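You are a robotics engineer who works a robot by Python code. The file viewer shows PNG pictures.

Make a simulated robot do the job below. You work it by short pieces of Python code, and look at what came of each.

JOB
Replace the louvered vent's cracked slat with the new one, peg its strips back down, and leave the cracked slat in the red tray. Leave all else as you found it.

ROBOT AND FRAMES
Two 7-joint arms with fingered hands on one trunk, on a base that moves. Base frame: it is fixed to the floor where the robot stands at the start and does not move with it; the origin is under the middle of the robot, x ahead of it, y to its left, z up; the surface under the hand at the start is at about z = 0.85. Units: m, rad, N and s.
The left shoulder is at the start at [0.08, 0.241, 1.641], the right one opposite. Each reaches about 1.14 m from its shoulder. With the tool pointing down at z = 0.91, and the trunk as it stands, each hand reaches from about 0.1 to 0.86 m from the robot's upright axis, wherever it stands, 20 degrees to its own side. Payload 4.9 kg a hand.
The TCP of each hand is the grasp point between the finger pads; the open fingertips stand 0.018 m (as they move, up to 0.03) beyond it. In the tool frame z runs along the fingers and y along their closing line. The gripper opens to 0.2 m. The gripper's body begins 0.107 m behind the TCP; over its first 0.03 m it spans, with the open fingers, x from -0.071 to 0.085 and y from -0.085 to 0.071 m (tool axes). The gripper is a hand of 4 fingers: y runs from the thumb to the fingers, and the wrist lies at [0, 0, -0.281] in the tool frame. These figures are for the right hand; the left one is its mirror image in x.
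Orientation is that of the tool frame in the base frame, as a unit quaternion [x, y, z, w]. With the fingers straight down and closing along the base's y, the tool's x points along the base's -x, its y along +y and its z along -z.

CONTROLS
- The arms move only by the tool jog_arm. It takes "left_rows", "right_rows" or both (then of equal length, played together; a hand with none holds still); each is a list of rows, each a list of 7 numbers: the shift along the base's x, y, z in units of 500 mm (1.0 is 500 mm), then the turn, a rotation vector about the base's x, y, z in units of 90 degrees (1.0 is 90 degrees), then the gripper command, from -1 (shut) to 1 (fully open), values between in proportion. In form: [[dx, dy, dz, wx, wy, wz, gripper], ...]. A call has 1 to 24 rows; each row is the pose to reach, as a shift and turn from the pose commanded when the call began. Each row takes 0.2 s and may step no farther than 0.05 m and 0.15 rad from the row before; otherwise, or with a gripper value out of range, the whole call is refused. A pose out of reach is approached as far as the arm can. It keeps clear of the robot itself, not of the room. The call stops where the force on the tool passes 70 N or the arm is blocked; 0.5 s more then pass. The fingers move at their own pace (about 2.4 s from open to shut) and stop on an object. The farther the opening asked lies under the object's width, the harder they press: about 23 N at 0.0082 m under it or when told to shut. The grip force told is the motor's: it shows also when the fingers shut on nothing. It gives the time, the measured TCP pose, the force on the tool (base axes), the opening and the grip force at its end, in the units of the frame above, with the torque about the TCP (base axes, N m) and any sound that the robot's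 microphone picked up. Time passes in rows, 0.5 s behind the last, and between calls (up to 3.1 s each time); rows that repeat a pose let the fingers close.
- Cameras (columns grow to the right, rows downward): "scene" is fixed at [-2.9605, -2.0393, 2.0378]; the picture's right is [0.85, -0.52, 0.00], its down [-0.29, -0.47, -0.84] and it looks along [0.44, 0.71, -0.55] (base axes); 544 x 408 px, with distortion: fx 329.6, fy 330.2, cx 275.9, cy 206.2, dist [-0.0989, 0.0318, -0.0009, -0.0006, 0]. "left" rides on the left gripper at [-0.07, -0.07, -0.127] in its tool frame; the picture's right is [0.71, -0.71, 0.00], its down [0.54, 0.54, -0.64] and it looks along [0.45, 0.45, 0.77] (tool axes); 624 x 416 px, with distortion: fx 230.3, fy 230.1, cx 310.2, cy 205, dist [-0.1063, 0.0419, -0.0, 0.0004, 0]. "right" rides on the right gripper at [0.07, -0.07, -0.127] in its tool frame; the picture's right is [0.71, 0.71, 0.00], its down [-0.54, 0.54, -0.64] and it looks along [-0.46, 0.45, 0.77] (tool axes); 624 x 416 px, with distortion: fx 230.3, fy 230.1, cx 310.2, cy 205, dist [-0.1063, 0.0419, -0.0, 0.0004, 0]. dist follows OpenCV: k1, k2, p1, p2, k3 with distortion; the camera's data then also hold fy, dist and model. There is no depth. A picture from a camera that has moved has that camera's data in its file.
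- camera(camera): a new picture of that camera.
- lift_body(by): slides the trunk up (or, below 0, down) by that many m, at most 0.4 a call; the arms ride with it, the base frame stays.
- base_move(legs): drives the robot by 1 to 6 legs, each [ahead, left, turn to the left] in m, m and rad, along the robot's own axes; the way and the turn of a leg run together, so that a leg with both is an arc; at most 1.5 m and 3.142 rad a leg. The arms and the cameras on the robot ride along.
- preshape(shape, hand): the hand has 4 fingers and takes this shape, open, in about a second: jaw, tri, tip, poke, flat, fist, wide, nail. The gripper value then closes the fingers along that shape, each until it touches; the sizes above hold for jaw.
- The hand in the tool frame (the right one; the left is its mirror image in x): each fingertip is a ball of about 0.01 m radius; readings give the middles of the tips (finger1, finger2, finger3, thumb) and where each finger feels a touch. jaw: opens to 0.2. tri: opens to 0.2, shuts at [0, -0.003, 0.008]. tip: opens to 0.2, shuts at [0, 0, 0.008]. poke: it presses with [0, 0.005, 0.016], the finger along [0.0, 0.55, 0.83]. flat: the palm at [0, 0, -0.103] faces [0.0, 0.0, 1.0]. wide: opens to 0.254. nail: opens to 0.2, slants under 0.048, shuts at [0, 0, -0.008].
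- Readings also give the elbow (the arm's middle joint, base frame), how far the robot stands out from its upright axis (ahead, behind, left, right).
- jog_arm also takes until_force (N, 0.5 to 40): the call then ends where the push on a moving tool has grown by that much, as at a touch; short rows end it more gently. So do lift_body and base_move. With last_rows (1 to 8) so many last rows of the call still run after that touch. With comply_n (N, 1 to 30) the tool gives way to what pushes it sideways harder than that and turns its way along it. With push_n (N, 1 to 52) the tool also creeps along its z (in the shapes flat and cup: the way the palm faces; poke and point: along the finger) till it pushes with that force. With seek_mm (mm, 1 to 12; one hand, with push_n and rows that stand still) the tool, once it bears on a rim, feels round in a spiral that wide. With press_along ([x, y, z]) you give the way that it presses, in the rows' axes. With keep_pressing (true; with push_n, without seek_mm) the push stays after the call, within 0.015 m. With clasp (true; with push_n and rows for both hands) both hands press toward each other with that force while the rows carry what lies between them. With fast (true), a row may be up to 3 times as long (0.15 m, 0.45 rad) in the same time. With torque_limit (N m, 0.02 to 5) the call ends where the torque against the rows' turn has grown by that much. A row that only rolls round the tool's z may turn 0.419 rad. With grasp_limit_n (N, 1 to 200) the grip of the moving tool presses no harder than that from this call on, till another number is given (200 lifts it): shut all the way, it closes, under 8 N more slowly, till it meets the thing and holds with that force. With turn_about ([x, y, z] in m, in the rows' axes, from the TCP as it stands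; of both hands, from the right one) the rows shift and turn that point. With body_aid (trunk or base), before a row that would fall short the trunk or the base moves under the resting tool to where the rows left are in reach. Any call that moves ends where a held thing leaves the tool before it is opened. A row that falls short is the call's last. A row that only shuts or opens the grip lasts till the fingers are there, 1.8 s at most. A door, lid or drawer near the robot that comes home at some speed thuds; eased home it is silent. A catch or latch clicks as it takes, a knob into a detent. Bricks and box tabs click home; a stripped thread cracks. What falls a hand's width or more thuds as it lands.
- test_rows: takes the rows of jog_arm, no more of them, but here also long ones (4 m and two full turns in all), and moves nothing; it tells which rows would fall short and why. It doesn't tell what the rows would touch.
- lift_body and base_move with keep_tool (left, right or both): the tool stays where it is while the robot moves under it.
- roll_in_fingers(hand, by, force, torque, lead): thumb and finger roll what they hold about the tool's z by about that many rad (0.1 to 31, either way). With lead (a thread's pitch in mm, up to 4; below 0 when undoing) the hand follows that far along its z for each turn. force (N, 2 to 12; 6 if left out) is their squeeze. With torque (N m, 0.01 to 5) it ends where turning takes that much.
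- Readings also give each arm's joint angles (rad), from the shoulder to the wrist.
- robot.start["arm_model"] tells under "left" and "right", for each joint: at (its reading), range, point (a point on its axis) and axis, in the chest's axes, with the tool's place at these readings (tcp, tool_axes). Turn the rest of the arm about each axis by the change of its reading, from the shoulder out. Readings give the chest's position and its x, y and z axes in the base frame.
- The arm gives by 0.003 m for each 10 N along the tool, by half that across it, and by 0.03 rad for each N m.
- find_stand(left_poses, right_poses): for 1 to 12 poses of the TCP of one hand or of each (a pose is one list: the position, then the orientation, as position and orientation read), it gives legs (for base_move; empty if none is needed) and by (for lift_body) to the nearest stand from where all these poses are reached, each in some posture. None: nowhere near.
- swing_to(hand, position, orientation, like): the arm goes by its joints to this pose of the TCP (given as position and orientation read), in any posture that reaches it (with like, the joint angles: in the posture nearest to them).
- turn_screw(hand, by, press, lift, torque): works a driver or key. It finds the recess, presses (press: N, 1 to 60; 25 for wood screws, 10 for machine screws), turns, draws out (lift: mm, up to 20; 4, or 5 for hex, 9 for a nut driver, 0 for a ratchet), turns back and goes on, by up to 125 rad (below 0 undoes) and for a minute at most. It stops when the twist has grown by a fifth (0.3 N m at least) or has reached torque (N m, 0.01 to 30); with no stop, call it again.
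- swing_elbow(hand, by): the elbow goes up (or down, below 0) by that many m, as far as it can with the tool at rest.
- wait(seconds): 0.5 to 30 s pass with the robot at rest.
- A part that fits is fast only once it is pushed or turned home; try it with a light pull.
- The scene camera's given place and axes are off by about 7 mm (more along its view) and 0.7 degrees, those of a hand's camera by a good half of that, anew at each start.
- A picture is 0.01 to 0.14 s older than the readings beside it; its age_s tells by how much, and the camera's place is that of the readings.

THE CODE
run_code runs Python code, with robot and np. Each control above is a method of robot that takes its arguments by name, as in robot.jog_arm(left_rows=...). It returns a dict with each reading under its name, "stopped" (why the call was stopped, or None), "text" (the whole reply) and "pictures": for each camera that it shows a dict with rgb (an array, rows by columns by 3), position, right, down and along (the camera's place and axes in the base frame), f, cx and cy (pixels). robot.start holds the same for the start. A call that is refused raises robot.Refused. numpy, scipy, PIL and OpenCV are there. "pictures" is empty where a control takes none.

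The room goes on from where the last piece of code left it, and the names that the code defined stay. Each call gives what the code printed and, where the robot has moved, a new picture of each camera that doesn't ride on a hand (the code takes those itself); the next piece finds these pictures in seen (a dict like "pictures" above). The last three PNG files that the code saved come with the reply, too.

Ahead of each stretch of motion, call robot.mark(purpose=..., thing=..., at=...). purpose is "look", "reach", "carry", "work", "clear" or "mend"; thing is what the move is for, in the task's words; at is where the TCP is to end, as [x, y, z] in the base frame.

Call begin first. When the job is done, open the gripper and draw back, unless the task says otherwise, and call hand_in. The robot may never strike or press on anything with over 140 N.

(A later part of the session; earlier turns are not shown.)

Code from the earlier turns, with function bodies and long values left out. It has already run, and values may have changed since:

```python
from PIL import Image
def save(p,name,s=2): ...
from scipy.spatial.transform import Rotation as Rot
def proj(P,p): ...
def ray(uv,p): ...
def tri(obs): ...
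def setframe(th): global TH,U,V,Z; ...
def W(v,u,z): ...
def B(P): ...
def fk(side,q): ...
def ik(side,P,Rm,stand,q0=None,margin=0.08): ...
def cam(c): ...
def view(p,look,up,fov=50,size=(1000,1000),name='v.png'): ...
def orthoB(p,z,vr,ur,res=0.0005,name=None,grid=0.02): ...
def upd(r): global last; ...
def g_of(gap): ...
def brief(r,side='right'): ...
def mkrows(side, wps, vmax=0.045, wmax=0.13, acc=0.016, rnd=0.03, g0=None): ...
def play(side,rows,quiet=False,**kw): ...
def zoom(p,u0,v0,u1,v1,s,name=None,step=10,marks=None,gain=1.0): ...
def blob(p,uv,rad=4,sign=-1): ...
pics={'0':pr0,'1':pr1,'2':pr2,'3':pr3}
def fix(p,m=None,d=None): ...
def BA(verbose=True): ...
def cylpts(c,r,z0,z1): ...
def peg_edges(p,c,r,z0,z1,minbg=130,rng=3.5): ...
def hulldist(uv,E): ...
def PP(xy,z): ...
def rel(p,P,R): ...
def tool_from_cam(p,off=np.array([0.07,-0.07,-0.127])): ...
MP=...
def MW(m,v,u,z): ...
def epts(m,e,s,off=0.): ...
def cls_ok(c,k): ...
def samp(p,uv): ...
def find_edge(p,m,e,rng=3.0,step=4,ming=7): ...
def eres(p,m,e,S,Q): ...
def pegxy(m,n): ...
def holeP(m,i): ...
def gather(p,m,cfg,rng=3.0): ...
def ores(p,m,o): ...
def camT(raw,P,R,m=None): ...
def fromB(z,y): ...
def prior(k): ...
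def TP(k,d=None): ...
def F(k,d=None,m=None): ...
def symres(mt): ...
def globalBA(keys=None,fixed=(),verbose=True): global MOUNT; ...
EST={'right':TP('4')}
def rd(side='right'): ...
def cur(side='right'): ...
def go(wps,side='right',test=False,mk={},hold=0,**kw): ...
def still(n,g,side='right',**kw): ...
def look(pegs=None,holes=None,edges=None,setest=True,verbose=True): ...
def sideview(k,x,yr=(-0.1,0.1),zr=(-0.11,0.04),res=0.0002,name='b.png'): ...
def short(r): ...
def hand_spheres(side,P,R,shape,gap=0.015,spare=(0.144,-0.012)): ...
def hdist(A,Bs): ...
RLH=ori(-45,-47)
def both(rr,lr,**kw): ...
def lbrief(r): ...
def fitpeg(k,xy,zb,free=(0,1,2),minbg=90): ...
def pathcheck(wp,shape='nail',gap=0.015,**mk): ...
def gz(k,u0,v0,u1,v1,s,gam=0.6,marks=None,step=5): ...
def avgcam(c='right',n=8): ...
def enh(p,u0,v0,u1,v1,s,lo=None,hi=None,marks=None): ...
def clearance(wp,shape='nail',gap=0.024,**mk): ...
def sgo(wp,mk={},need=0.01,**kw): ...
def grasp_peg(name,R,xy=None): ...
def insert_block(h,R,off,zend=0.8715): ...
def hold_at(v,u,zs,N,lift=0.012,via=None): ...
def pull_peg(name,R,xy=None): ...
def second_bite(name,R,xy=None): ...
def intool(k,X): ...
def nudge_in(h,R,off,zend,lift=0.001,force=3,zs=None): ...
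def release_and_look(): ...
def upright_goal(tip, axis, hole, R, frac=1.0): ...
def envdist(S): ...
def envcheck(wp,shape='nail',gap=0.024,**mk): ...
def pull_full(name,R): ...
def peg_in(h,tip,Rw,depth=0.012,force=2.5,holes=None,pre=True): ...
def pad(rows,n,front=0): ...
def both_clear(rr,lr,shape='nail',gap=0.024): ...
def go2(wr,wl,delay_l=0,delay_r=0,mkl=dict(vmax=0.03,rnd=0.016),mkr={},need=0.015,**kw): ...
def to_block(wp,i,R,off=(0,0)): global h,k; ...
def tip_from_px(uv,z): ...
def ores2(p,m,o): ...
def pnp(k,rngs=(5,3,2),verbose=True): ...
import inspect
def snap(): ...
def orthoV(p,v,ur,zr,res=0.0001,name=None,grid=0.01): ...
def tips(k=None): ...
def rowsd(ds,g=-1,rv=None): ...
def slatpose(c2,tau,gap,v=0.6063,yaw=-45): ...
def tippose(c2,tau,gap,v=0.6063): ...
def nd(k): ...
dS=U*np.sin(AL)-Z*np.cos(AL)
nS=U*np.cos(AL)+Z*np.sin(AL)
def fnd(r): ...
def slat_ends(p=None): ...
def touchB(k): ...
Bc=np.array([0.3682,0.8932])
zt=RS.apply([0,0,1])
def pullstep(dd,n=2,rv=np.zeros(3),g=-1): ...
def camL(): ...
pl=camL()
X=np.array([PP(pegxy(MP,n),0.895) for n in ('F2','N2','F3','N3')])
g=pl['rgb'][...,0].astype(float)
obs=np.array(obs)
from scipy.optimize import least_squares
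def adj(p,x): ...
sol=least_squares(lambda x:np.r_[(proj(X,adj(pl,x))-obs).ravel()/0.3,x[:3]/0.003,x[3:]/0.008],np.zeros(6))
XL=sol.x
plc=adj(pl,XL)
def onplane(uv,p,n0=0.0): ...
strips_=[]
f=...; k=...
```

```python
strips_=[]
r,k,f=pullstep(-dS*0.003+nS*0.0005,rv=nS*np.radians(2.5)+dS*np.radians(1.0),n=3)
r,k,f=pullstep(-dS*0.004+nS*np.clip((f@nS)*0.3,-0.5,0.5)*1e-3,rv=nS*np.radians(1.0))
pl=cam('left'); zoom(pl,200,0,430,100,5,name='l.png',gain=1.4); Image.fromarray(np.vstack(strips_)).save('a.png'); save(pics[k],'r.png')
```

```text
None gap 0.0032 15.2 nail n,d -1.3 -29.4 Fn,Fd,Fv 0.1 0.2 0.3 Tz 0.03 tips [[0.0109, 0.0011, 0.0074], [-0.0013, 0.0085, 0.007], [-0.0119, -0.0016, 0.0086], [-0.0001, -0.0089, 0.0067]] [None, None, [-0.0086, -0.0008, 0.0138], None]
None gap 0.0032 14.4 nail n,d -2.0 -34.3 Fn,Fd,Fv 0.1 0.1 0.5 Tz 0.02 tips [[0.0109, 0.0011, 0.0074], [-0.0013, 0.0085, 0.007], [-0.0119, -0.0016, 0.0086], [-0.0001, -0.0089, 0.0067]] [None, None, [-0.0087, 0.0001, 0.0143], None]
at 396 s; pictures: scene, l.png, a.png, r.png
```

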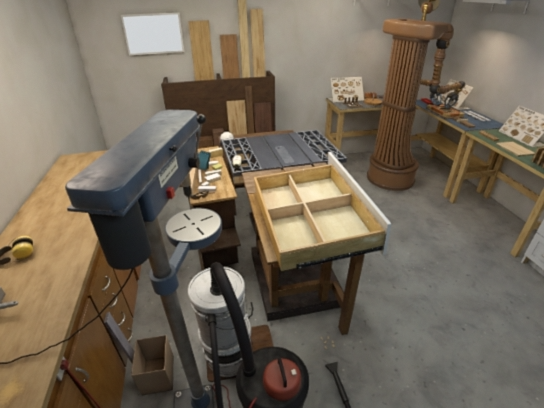

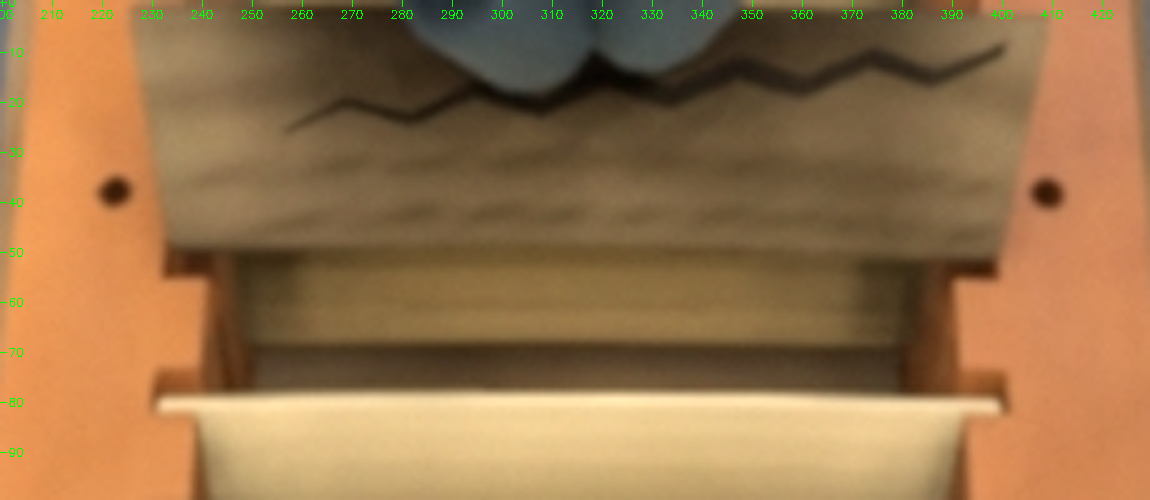

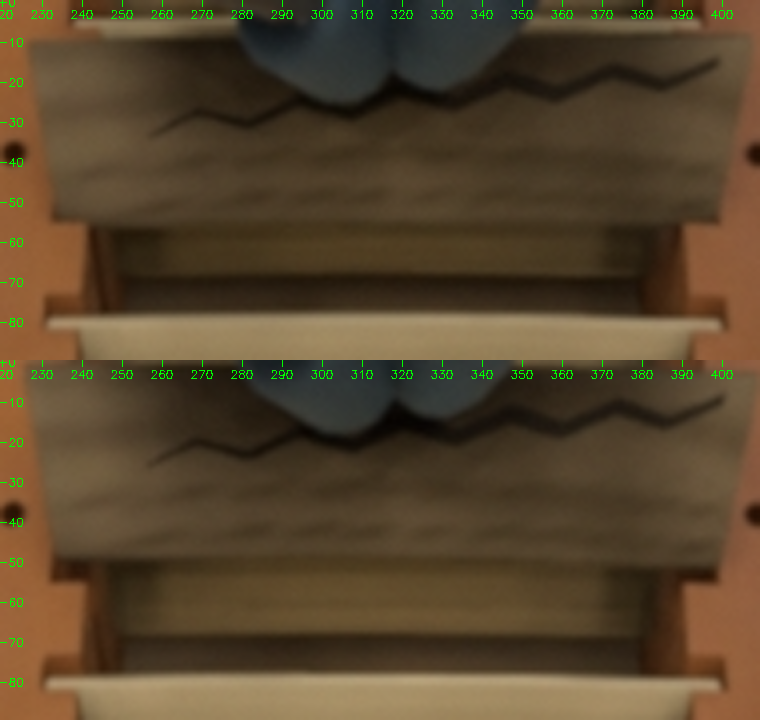

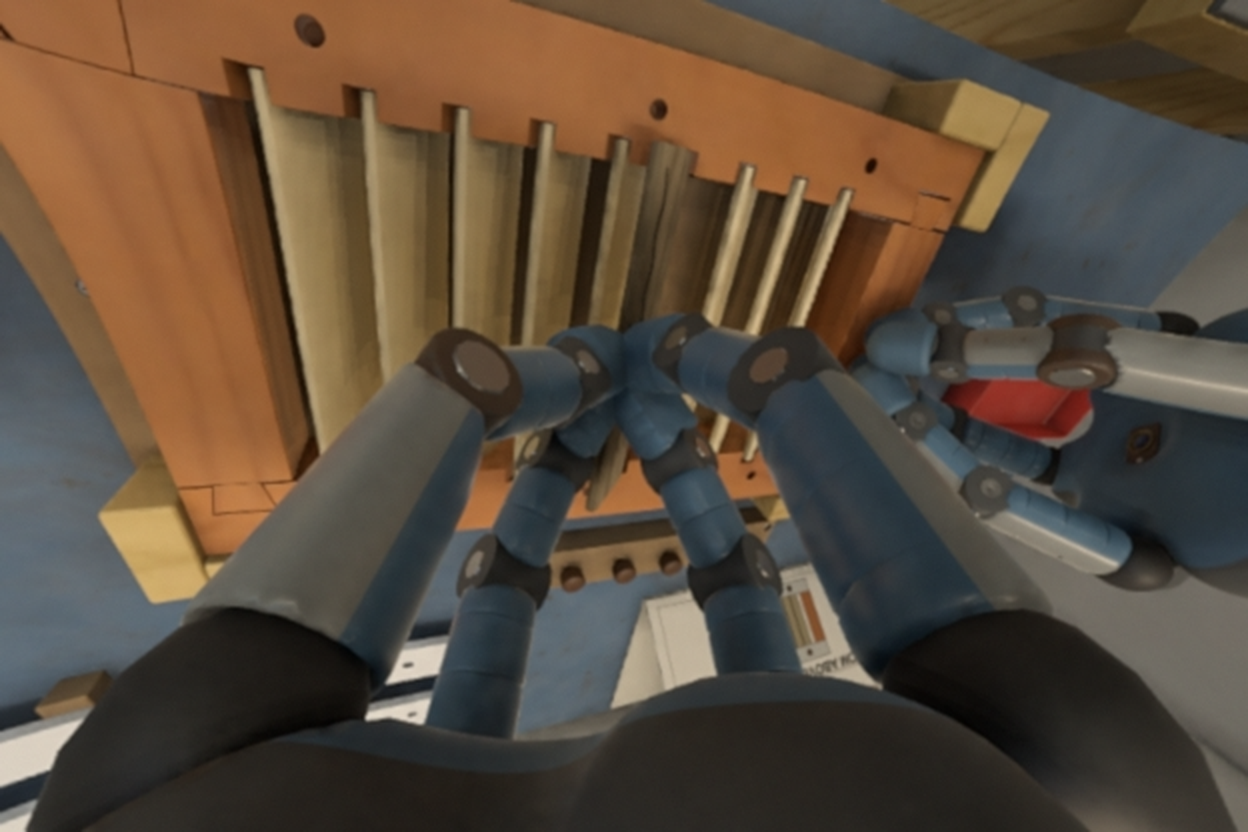

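```python
strips_=[]
robot.mark(purpose='carry',thing='cracked slat',at=W(0.65,0.77,0.91).tolist())
r=play('right',rowsd([(-dS*0.011+nS*0.003)*t for t in (0.15,0.45,0.8,1.0)]),quiet=True); short(r)
k=look(); kC=k; save(pics[k],'r.png'); pl=cam('left'); save(pl,'l.png')
for kk in list(pics)[:12]:
    try: print(kk,B(pics[kk]['position']).round(2),B(np.array(pics[kk]['along'])).round(2))
    except Exception as e: print(kk,e)
print([k_ for k_ in pics if not k_.isdigit()])
```

```text
t 397.6 None z 0.9461 F [-0.1  0.1  0.2] T [-0.02  0.03 -0.02] gap 0.0032 15.3 ['right_fingertips: [[0.0112, 0.0013, 0.0079], [0.0, 0.0092, 0.0076], [-0.0122, 0.0, 0.0099], [-0.0001, -0.0089, 0.0067]]', 'right_touch: [-, -, [-0.0095, -0.0005, 0.0136], -]']
pic 159 TCP [0.6102 0.3335 0.9473] z-> [-0.1586  0.2982 -0.9412] y-> [0.566  0.8085 0.1608] d [-0.7  0.4  0.6 -2.6  0.1 -1. ] n 147 sd [0.17 0.25 0.12]
   vs tracked [ 0.9 -5.4 11.2] [ 0.6 -0.4  0.4]
0 [ 0.64 -0.01  1.14] [ 0.28  0.57 -0.77]
1 [0.7  0.35 1.14] [ 0.29  0.58 -0.77]
2 [0.56 0.29 1.12] [ 0.71  0.59 -0.39]
3 [0.45 0.52 1.1 ] [ 0.45 -0.46 -0.77]
4 [0.46 0.52 1.04] [ 0.45 -0.45 -0.77]
5 [0.45 0.52 1.03] [ 0.46 -0.46 -0.76]
6 [0.45 0.52 1.04] [ 0.45 -0.47 -0.76]
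7 [0.43 0.45 1.06] [ 0.64 -0.   -0.77]
8 [0.43 0.45 1.05] [ 0.64 -0.   -0.77]
9 [0.43 0.45 1.05] [ 0.64 -0.   -0.77]
10 [0.46 0.52 1.05] [ 0.45 -0.46 -0.77]
11 [0.45 0.52 1.03] [ 0.46 -0.45 -0.76]
[]
at 398 s; pictures: scene, r.png, l.png
```

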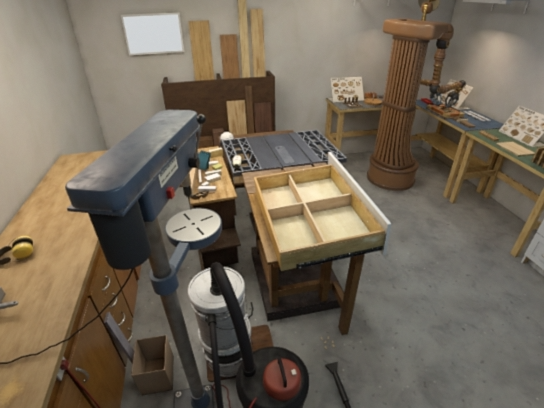

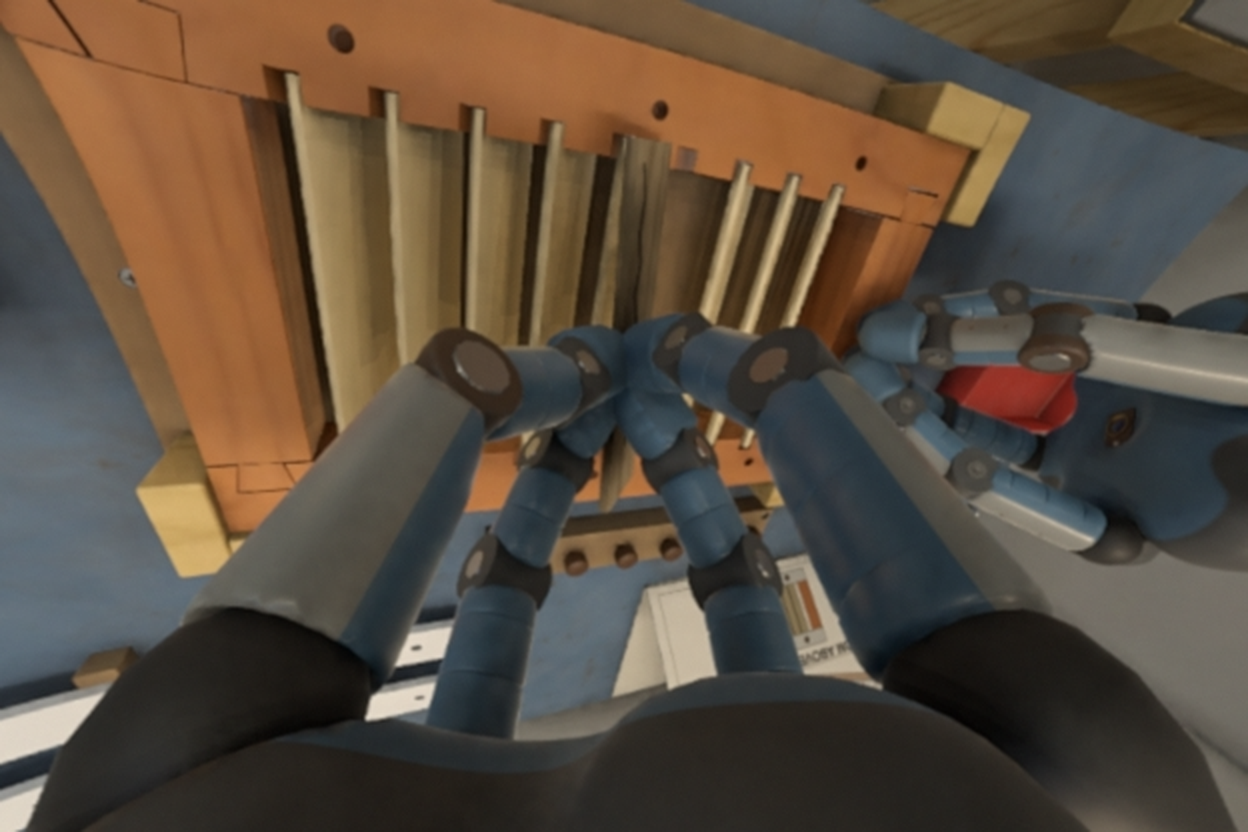

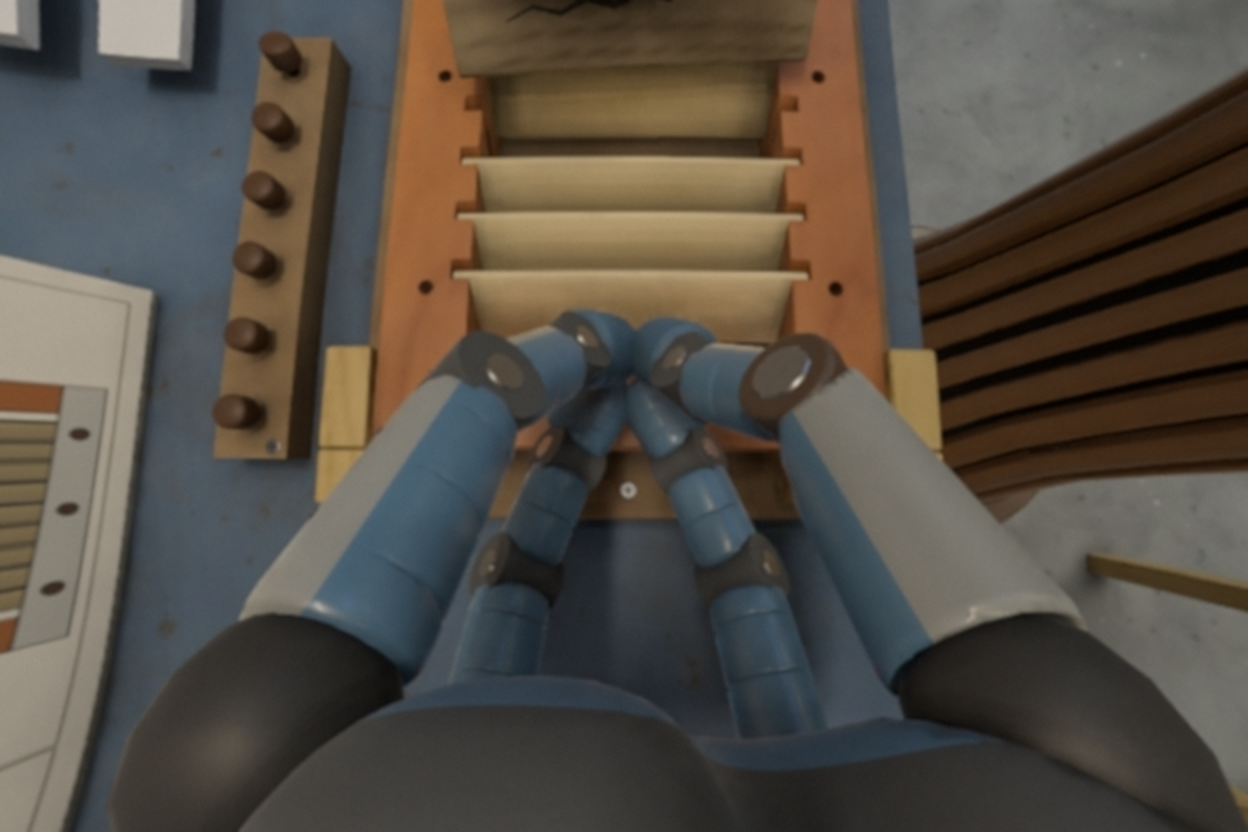

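```python
def redmask(p):
    a=p['rgb'].astype(float); return (a[...,0]>2.3*a[...,1])&(a[...,0]>2.3*a[...,2])&(a[...,0]>70)&(np.abs(a[...,1]-a[...,2])<0.35*a[...,1]+6)
cnt=sorted([(int(redmask(pics[k_]).sum()),k_) for k_ in pics],reverse=True)[:10]; print(cnt)
others=[n for n,v in globals().items() if isinstance(v,dict) and 'rgb' in v]; print([(n,int(redmask(globals()[n]).sum())) for n in others])
st=robot.start['pictures']; print({c:int(redmask(st[c]).sum()) for c in st})
ims=[]
for n_,k_ in cnt[:4]:
    ims.append(orthoB(F(k_),0.875,(0.54,0.78),(0.62,0.94),res=0.0006,grid=0.04))
Image.fromarray(np.vstack([np.hstack(ims[:2]),np.hstack(ims[2:])])).save('a.png')
if 'left' in st: orthoB(st['left'],0.875,(0.5,0.8),(0.6,0.96),res=0.0004,grid=0.02,name='b.png')
```

```text
[(6176, '9'), (6091, '7'), (5937, '8'), (2836, '1'), (1869, '2'), (1563, '73'), (1536, '71'), (1437, '159'), (1364, '158'), (1285, '157')]
[('p', 299), ('pl0', 7313), ('pr0', 276), ('pr1', 2836), ('pl1', 0), ('pr2', 1869), ('pr3', 0), ('pr4', 0), ('p5', 0), ('pl', 0), ('pa', 0), ('ps', 51), ('pr', 0), ('plc', 0)]
{'scene': 32, 'right': 269, 'left': 7282}
at 398 s; pictures: a.png, b.png
```

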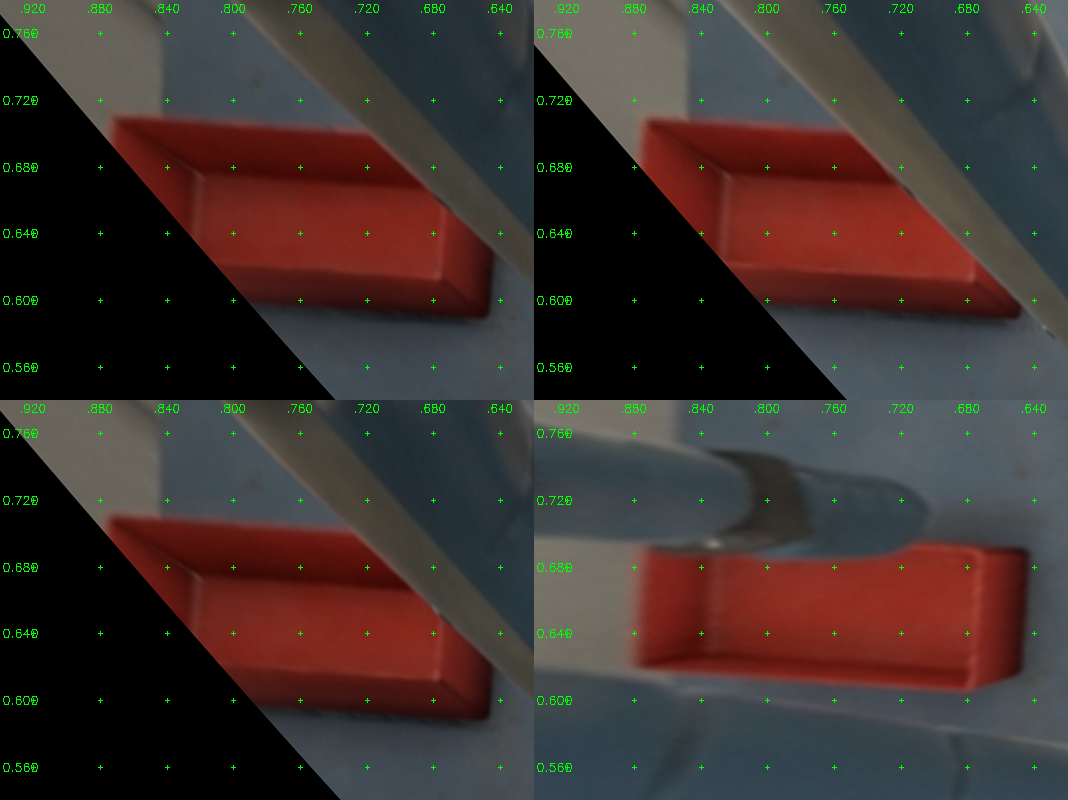

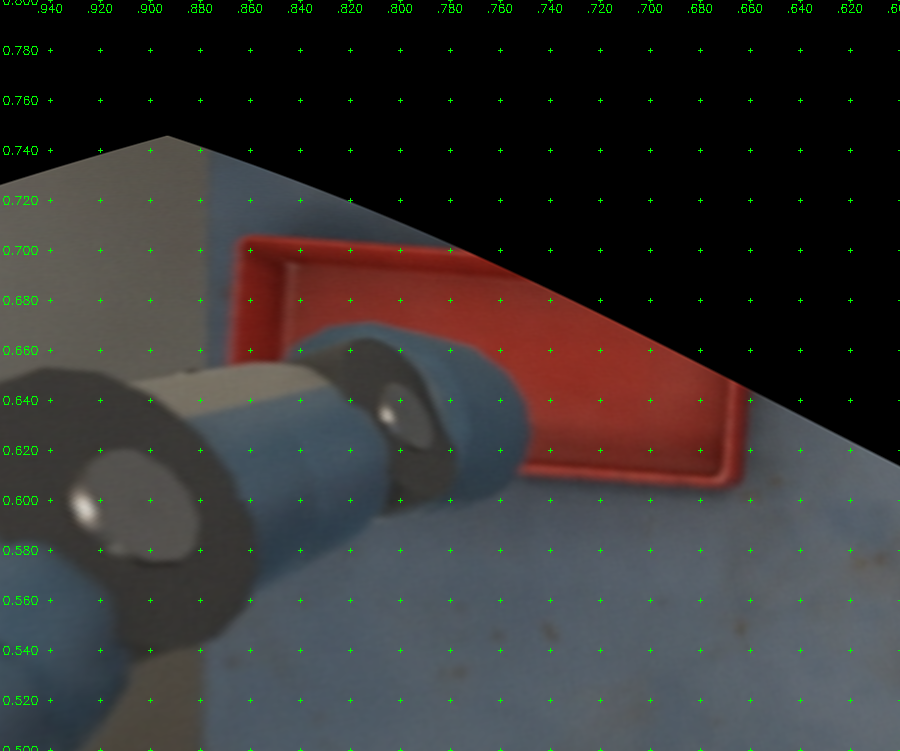

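```python
P0,R0=cur(); NAIL=np.array([0,0,0.019])
RT=Rot.from_rotvec(Z*np.radians(-95.7))*Rot.from_rotvec(V*np.radians(10))*R0
Rmid=lambda t: Rot.from_rotvec((RT*R0.inv()).as_rotvec()*t)*R0
PT=W(0.660,0.768,0.905)-RT.apply(NAIL); print(B(PT),B(RT.apply([0,0,1])))
wr=[(P0+Z*0.022+U*0.01,Rmid(0.03),-1),(W(0.645,0.74,0.965),Rmid(0.97),-1),(PT,RT,-1,0.012)]
EST['left']=(rd('left')[0],RLH); LPARK=W(0.34,0.84,1.02)
wl=[(W(0.60,0.52,0.955),RLH,-1),(LPARK,RLH,-1)]
go(wr,test=True); go(wl,side='left',test=True)
rr=mkrows('right',wr,vmax=0.035,wmax=0.11,acc=0.01); lr=mkrows('left',wl,vmax=0.045,rnd=0.03); print(len(rr),len(lr))
for dl in (2,4):
    n=max(len(rr)+dl,len(lr)); print(dl,n,both_clear(pad(rr,n,dl),pad(lr,n,0),'jaw',0.0))
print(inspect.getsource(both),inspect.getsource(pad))
```

```text
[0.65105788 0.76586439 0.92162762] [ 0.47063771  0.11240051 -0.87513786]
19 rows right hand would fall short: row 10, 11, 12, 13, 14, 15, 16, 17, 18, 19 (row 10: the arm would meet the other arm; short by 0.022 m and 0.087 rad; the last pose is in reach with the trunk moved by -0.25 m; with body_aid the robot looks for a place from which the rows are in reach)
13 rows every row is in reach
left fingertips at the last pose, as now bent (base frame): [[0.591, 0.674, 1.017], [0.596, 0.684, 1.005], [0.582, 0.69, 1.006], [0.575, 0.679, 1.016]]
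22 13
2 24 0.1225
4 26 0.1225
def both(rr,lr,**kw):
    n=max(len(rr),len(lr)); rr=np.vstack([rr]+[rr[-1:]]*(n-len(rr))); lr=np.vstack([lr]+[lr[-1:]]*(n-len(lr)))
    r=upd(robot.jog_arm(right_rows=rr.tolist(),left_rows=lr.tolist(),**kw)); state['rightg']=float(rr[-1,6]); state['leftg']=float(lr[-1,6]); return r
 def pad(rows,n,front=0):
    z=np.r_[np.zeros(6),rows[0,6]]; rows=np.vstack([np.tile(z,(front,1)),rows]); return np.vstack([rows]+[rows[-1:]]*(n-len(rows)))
at 398 s; pictures: scene
```

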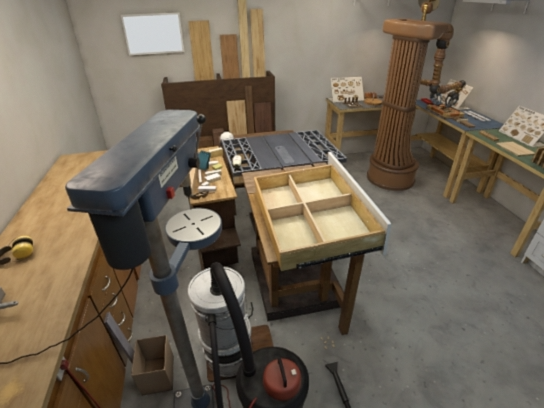

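```python
n=24; RR=pad(rr,n,2); LR=pad(lr,n,0)
print(robot.test_rows(right_rows=RR.tolist(),left_rows=LR.tolist())['text'][:900])
print(robot.find_stand(right_poses=[np.r_[PT,RT.as_quat()].tolist(),np.r_[PT-Z*0.03,RT.as_quat()].tolist()])['text'][:400])
```

```text
every row is in reach
left fingertips at the last pose, as now bent (base frame): [[0.591, 0.674, 1.017], [0.596, 0.684, 1.005], [0.582, 0.69, 1.006], [0.575, 0.679, 1.016]]
right fingertips at the last pose, as now bent (base frame): [[0.872, 0.526, 0.918], [0.868, 0.514, 0.917], [0.855, 0.515, 0.908], [0.859, 0.529, 0.912]]
legs: []
by: -0.3
at 398 s; pictures: scene
```

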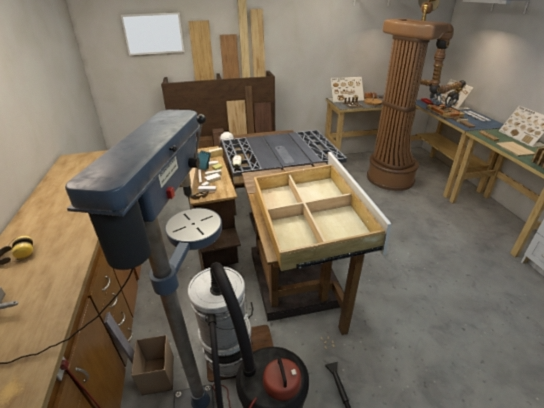

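```python
RR2=RR[1::2].copy(); LR2=LR[1::2].copy(); ex=RR[-1].copy(); ex[2]-=0.035/0.5
t=robot.test_rows(right_rows=np.vstack([RR2,ex]).tolist(),left_rows=np.vstack([LR2,LR[-1]]).tolist())['text']; print(t[:200])
if t.startswith('every row'):
    robot.mark(purpose='carry',thing='cracked slat',at=(PT-Z*0.026).tolist())
    r=both(RR,LR); short(r); lbrief(r)
    EST['right']=(PT,RT) if not r['stopped'] else rd(); EST['left']=rd('left')[0],RLH
    k=snap(); save(pics[k],'r.png'); print(B(rd()[0]))
    orthoB(F(k),0.877,(0.58,0.74),(0.64,0.90),res=0.0003,grid=0.02,name='a.png')
```

```text
every row is in reach
left fingertips at the last pose, as now bent (base frame): [[0.591, 0.674, 1.017], [0.596, 0.684, 1.005], [0.582, 0.69, 1.006], [0.575, 0.679, 1.016]]
right fingertips at the la
t 406.1 None z 0.9198 F [-0.4  0.1  0.5] T [ 0.02 -0.    0.01] gap 0.0026 15.5 ['right_fingertips: [[0.0107, 0.0, 0.0084], [0.0009, 0.0075, 0.0069], [-0.0122, 0.0, 0.0099], [-0.0001, -0.0089, 0.0067]]', 'right_touch: [-, -, [-0.009, 0.0016, 0.0146], -]']
L None [0.3412 0.842  1.0164] F [0.1 0.3 1. ] T [-0.   -0.02  0.  ] 0.0002 ['left_fingertips: [[-0.0111, -0.002, 0.0088], [-0.0009, 0.012, 0.0081], [0.0131, 0.0018, 0.0099], [0.0006, -0.0113, 0.0092]]']
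[0.65112676 0.76809805 0.9198    ]
at 406 s; pictures: scene, r.png, a.png
```

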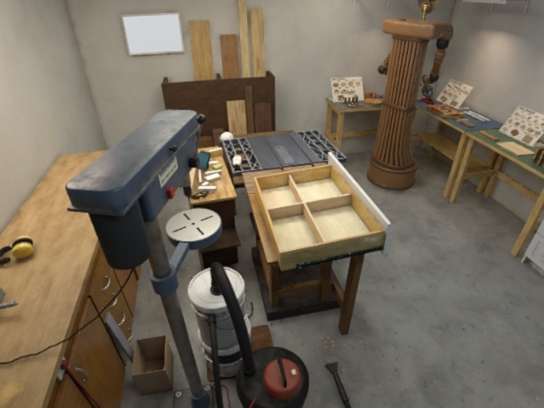

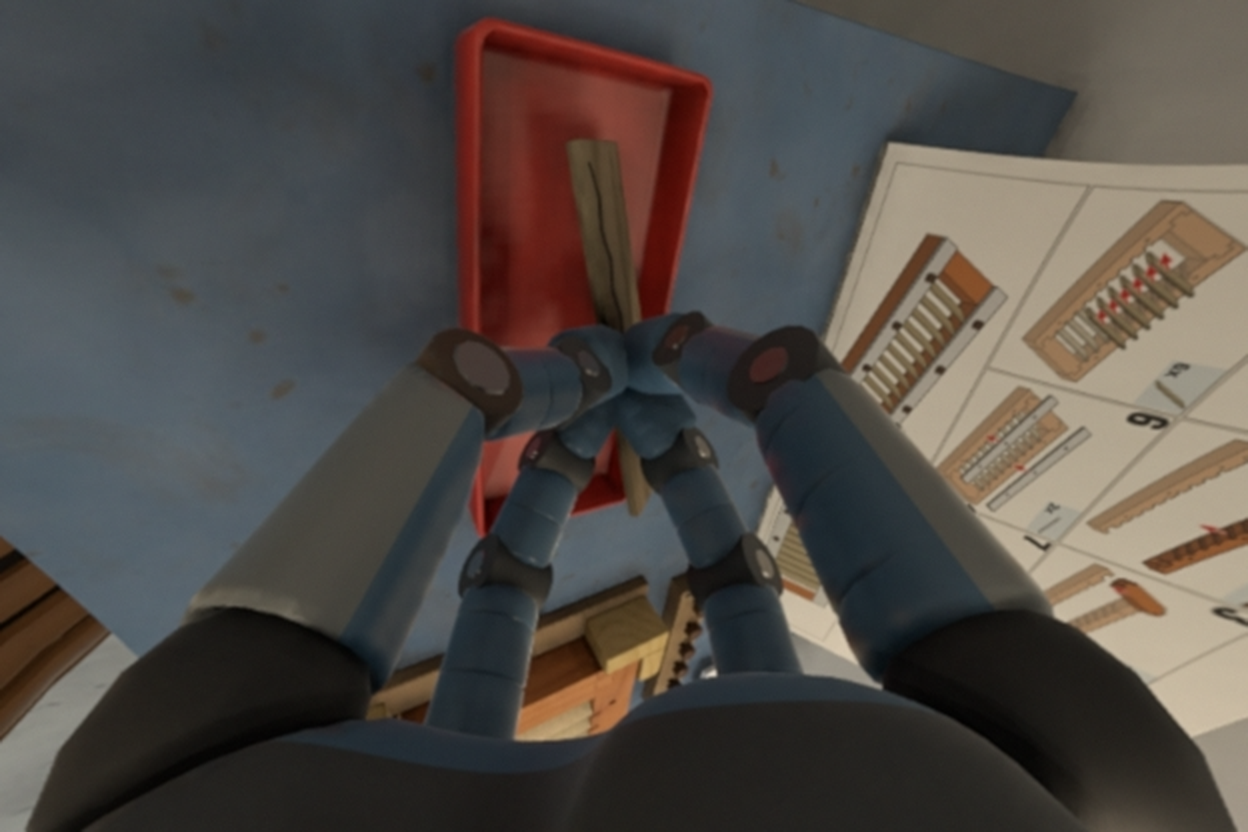

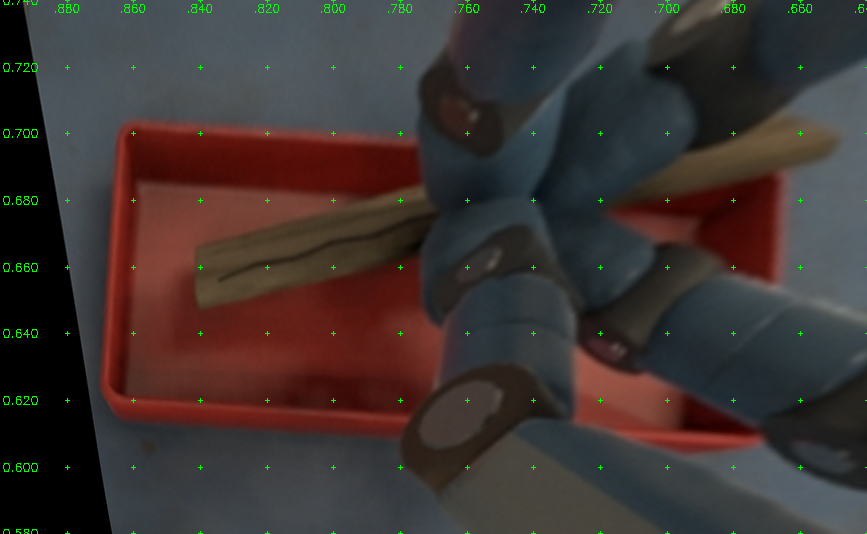

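```python
p=F(k); Pn=TP(k)[0]+TP(k)[1].apply([0,0,0.016]); print(B(Pn))
ra=ray((285,72),p)[0]; rb=ray((317.5,258),p)[0]; C=p['position']
sol=least_squares(lambda x:np.r_[np.linalg.norm(x[0]*ra-x[1]*rb)-0.144,(C+(x[0]*ra+x[1]*rb)/2-Pn)*0.3],[0.14,0.2]); Ea,Eb=C+sol.x[0]*ra,C+sol.x[1]*rb
print(B(Ea).round(4),B(Eb).round(4),sol.fun.round(4))
rc=ray((308,70.5),p)[0]
for t in np.arange(sol.x[0],sol.x[0]+0.04,0.005):
    Q=C+t*rc; print(round(t,3),B(Q).round(4),round(np.linalg.norm(Q-Ea),4),round((Q-Ea)@(Eb-Ea)/0.144,4))
```

```text
[0.65939083 0.76933422 0.90604619]
[0.6434 0.8403 0.8904] [0.6668 0.7008 0.9182] [ 0.0001 -0.0011  0.0008 -0.0005]
0.156 [0.6557 0.8422 0.8963] 0.0138 0.0013
0.161 [0.6581 0.842  0.8919] 0.0149 0.001
0.166 [0.6605 0.8419 0.8875] 0.0174 0.0007
0.171 [0.6629 0.8417 0.8831] 0.0208 0.0004
0.176 [0.6652 0.8415 0.8787] 0.0248 0.0001
0.181 [0.6676 0.8413 0.8743] 0.0291 -0.0002
0.186 [0.67   0.8412 0.8699] 0.0336 -0.0005
0.191 [0.6724 0.841  0.8655] 0.0382 -0.0008
0.196 [0.6748 0.8408 0.8611] 0.0429 -0.0011
at 406 s; pictures: none, as the robot has not moved
```

```python
import inspect
p=cam('right'); save(p,'a.png',2)
s=cam('scene'); save(s,'s.png',2)
pl=cam('left'); save(pl,'l.png',2)
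print(B(rd()[0]), B(cur()[0]), k)
```

```text
[0.65112676 0.76809805 0.9198    ] [0.65105788 0.76586439 0.92162762] 160
at 406 s; pictures: a.png, s.png, l.png
```

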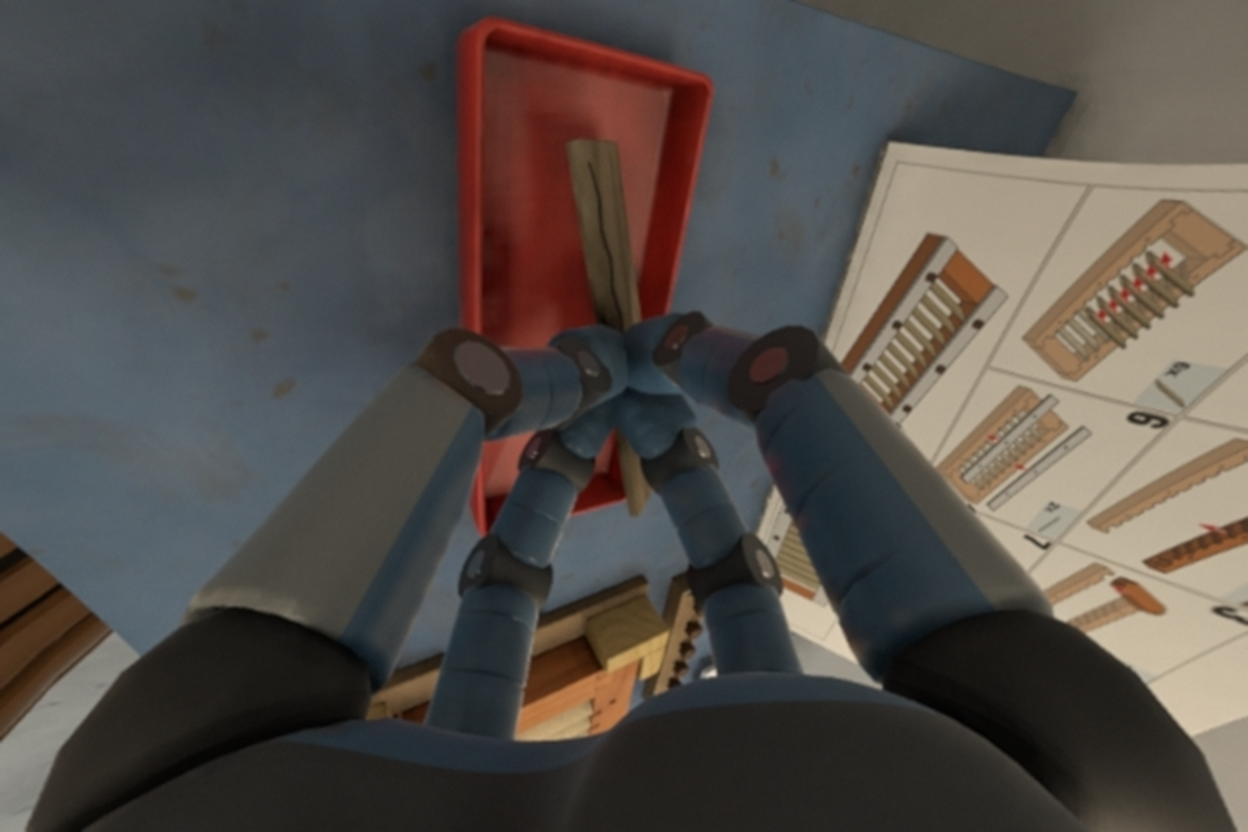

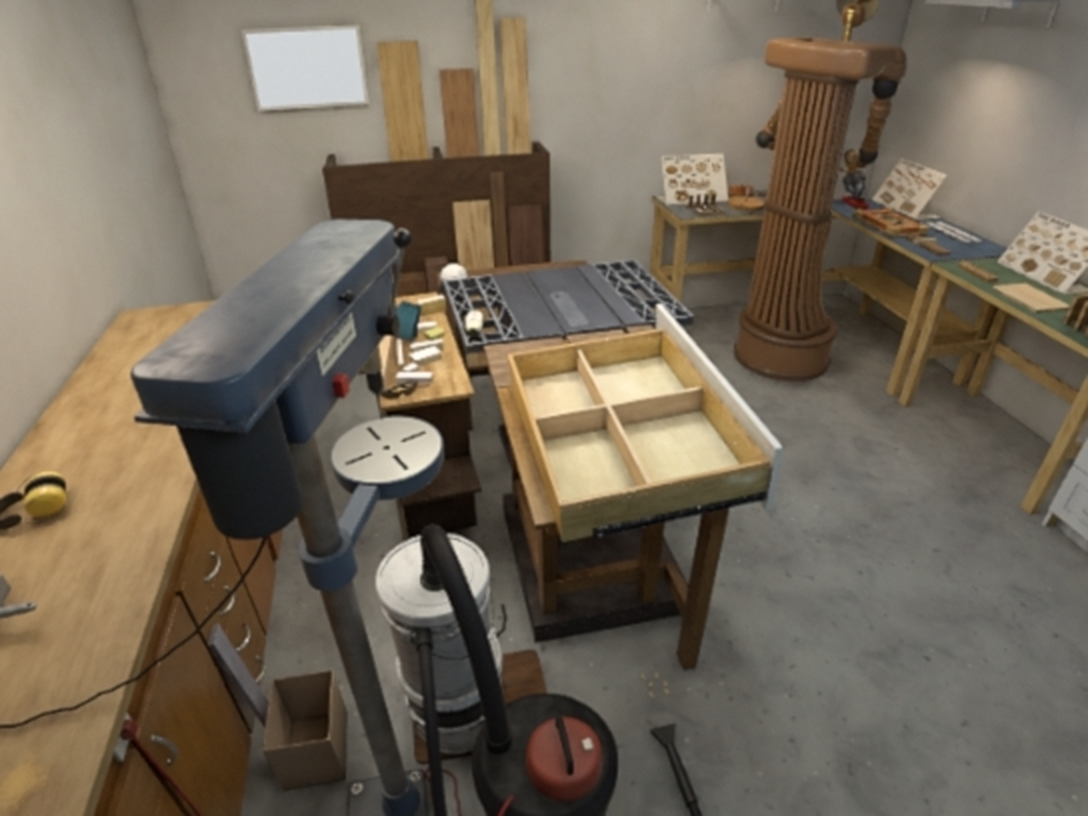

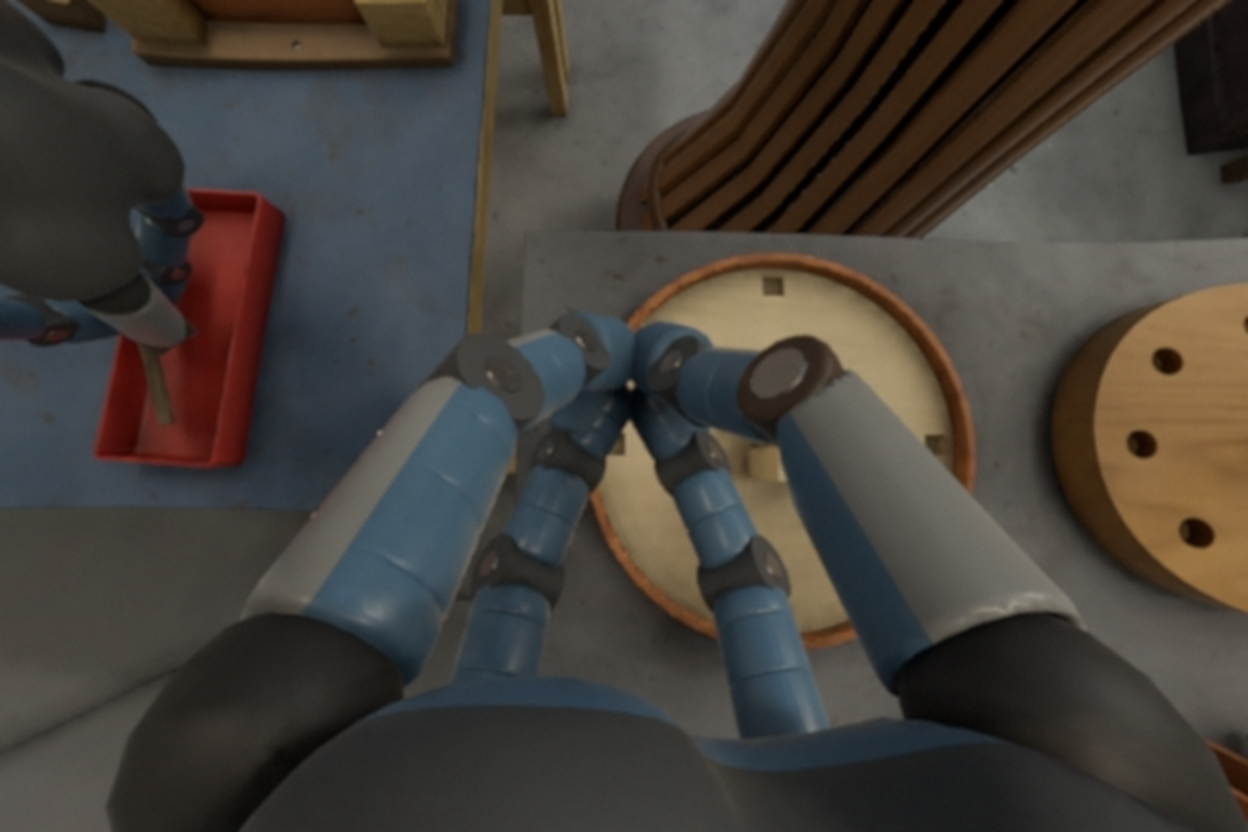

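```python
EST['right']=rd()
P,R=rd()
Np=P+R.apply([0,0,0.0195]); print('nail pt',B(Np))
ax=np.array([0.643-0.667,0.840-0.701,0]); ax/=np.linalg.norm(ax); axw=W(*ax); side=np.cross(axw,Z)
R2=Rot.from_rotvec(Z*np.radians(-14))*Rot.from_rotvec(side*np.radians(10))*R
print('tool z',B(R2.apply([0,0,1])))
N1=W(0.653,0.769,0.893); N2=W(0.652,0.768,0.8775)
wp=[(N1-R2.apply([0,0,0.0195]),R2,-1,0.02),(N2-R2.apply([0,0,0.0195]),R2,-1,0.006)]
print([B(w[0]) for w in wp])
go(wp,test=True)
robot.mark(purpose='carry',thing='cracked slat into the red tray',at=wp[-1][0].tolist())
r=go(wp,quiet=True,until_force=3,mk=dict(wmax=0.06,rnd=0.008,acc=0.006)); short(r)
k=snap(); save(pics[k],'a.png',2)
pl=cam('left'); zoom(pl,20,80,160,250,6,'l.png',step=20)
```

```text
nail pt [0.66022647 0.77039873 0.90270754]
tool z [ 0.49244965  0.15282644 -0.8568182 ]
[array([0.64339723, 0.76601988, 0.90970795]), array([0.64239723, 0.76501988, 0.89420795])]
9 rows every row is in reach
t 410.0 None z 0.8951 F [0.7 0.1 0.7] T [-0.02  0.03 -0.02] gap 0.0026 14.4 ['right_fingertips: [[0.0107, 0.0, 0.0084], [0.0009, 0.0075, 0.0069], [-0.0122, 0.0, 0.0099], [-0.0001, -0.0089, 0.0067]]', 'right_touch: [-, -, [-0.0088, 0.0016, 0.0133], -]']
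at 410 s; pictures: scene, a.png, l.png
```

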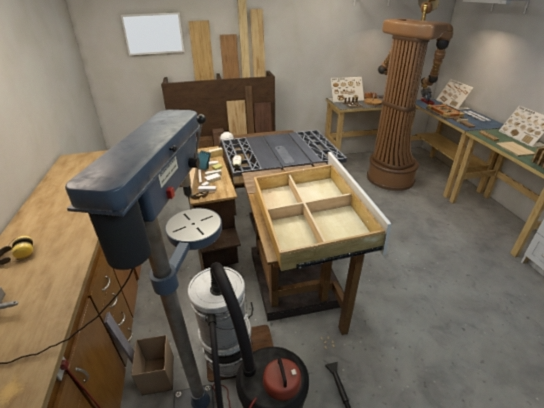

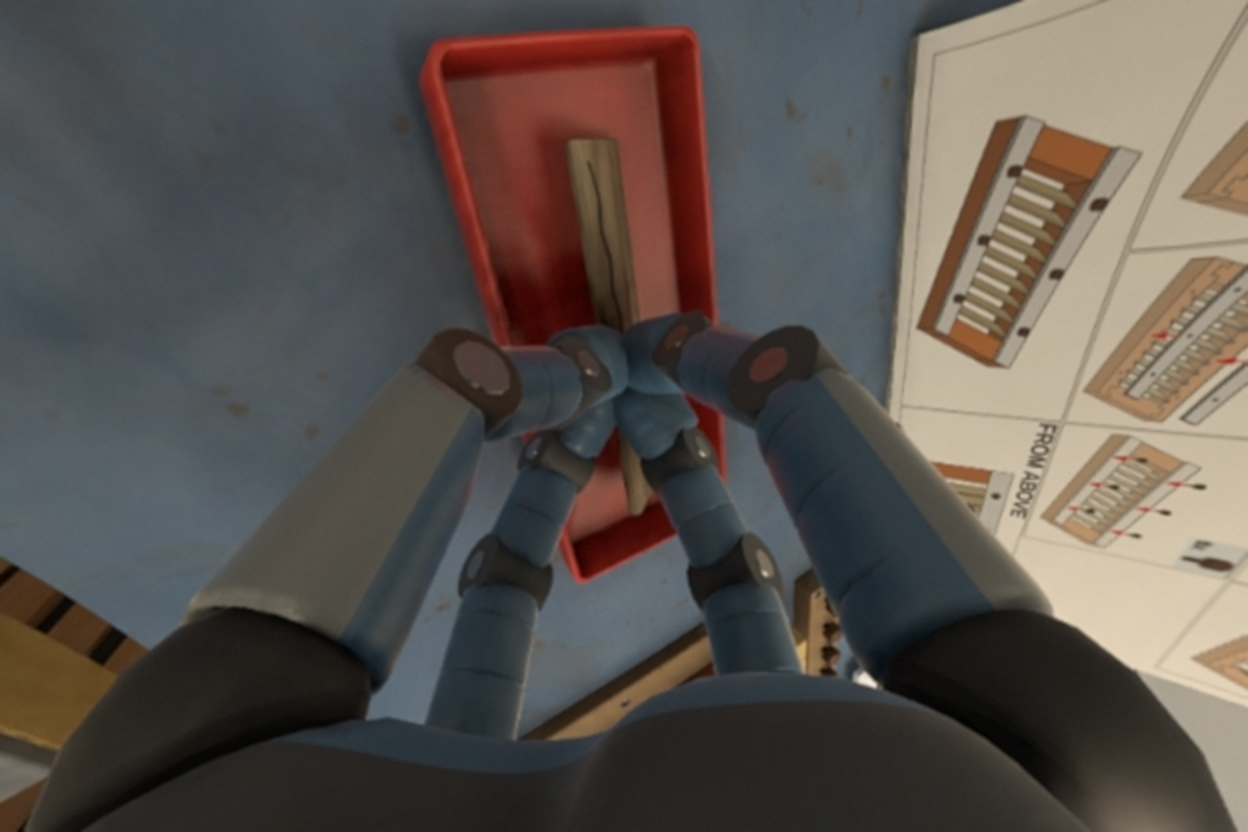

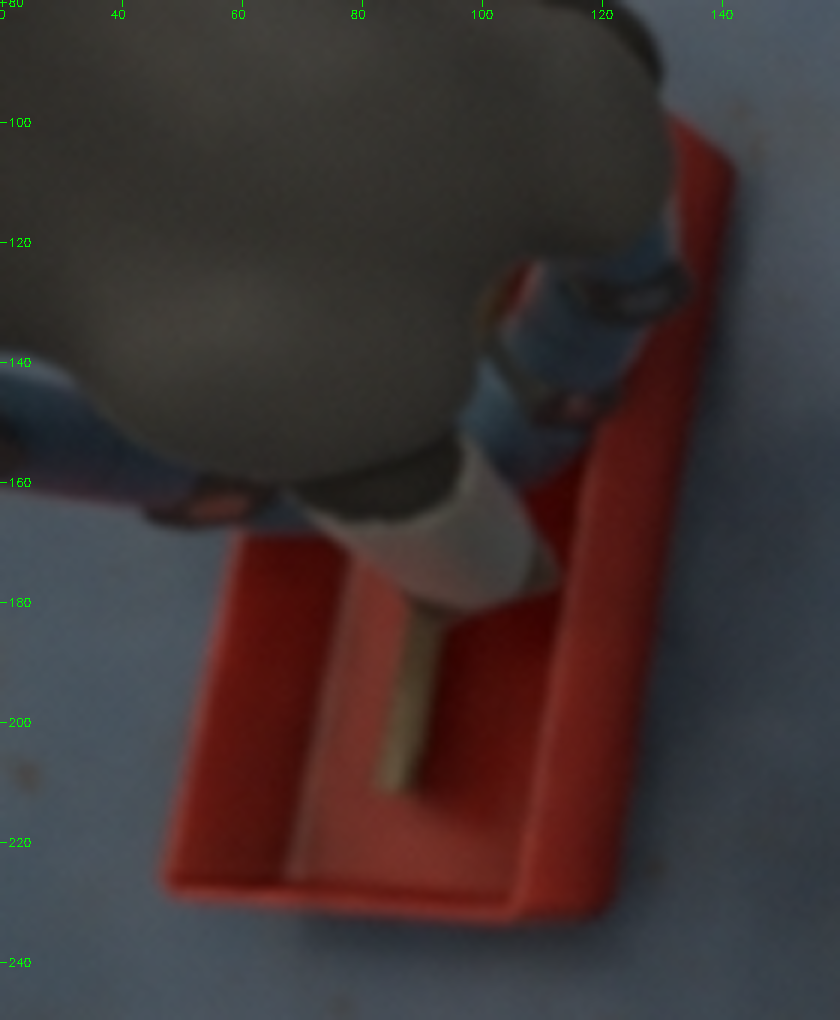

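```python
pa=adj(pl,XL)
for a,b in [((284.5,71.5),(83,211)),((284.5,71.5),(88,211)),((308,71),(88,211)),((308,71),(83,211))]:
    X,e=tri([(a,F(k)),(b,pa)]); print(B(X).round(4),e)
# tray floor corner
X,e=tri([((328,31),F(k)),((68,226),pa)]); print(B(X).round(4),e)
X,e=tri([((347,15),F(k)),((48,228),pa)]); print(B(X).round(4),e)
X,e=tri([((218,21.5),F(k)),((106,231),pa)]); print(B(X).round(4),e)
print(B(rd()[0]))
```

```text
[0.6519 0.8392 0.8815] [array([0. , 0.2]), array([-0. ,  0.1])]
[0.6563 0.8388 0.8708] [array([0.1, 1.2]), array([-0.2,  0.5])]
[0.6892 0.836  0.8392] [array([0. , 0.9]), array([-0.1,  0.4])]
[0.6819 0.8366 0.8535] [array([-0., -0.]), array([ 0., -0.])]
[0.7066 0.8594 0.8495] [array([-0.2,  1.1]), array([-0.4,  0.4])]
[0.7072 0.8629 0.873 ] [array([-0.7,  2.1]), array([-0.9,  0.7])]
[0.6241 0.8678 0.8745] [array([0.2, 5. ]), array([-0.9,  1.4])]
[0.64212092 0.76223761 0.8951    ]
at 410 s; pictures: none, as the robot has not moved
```

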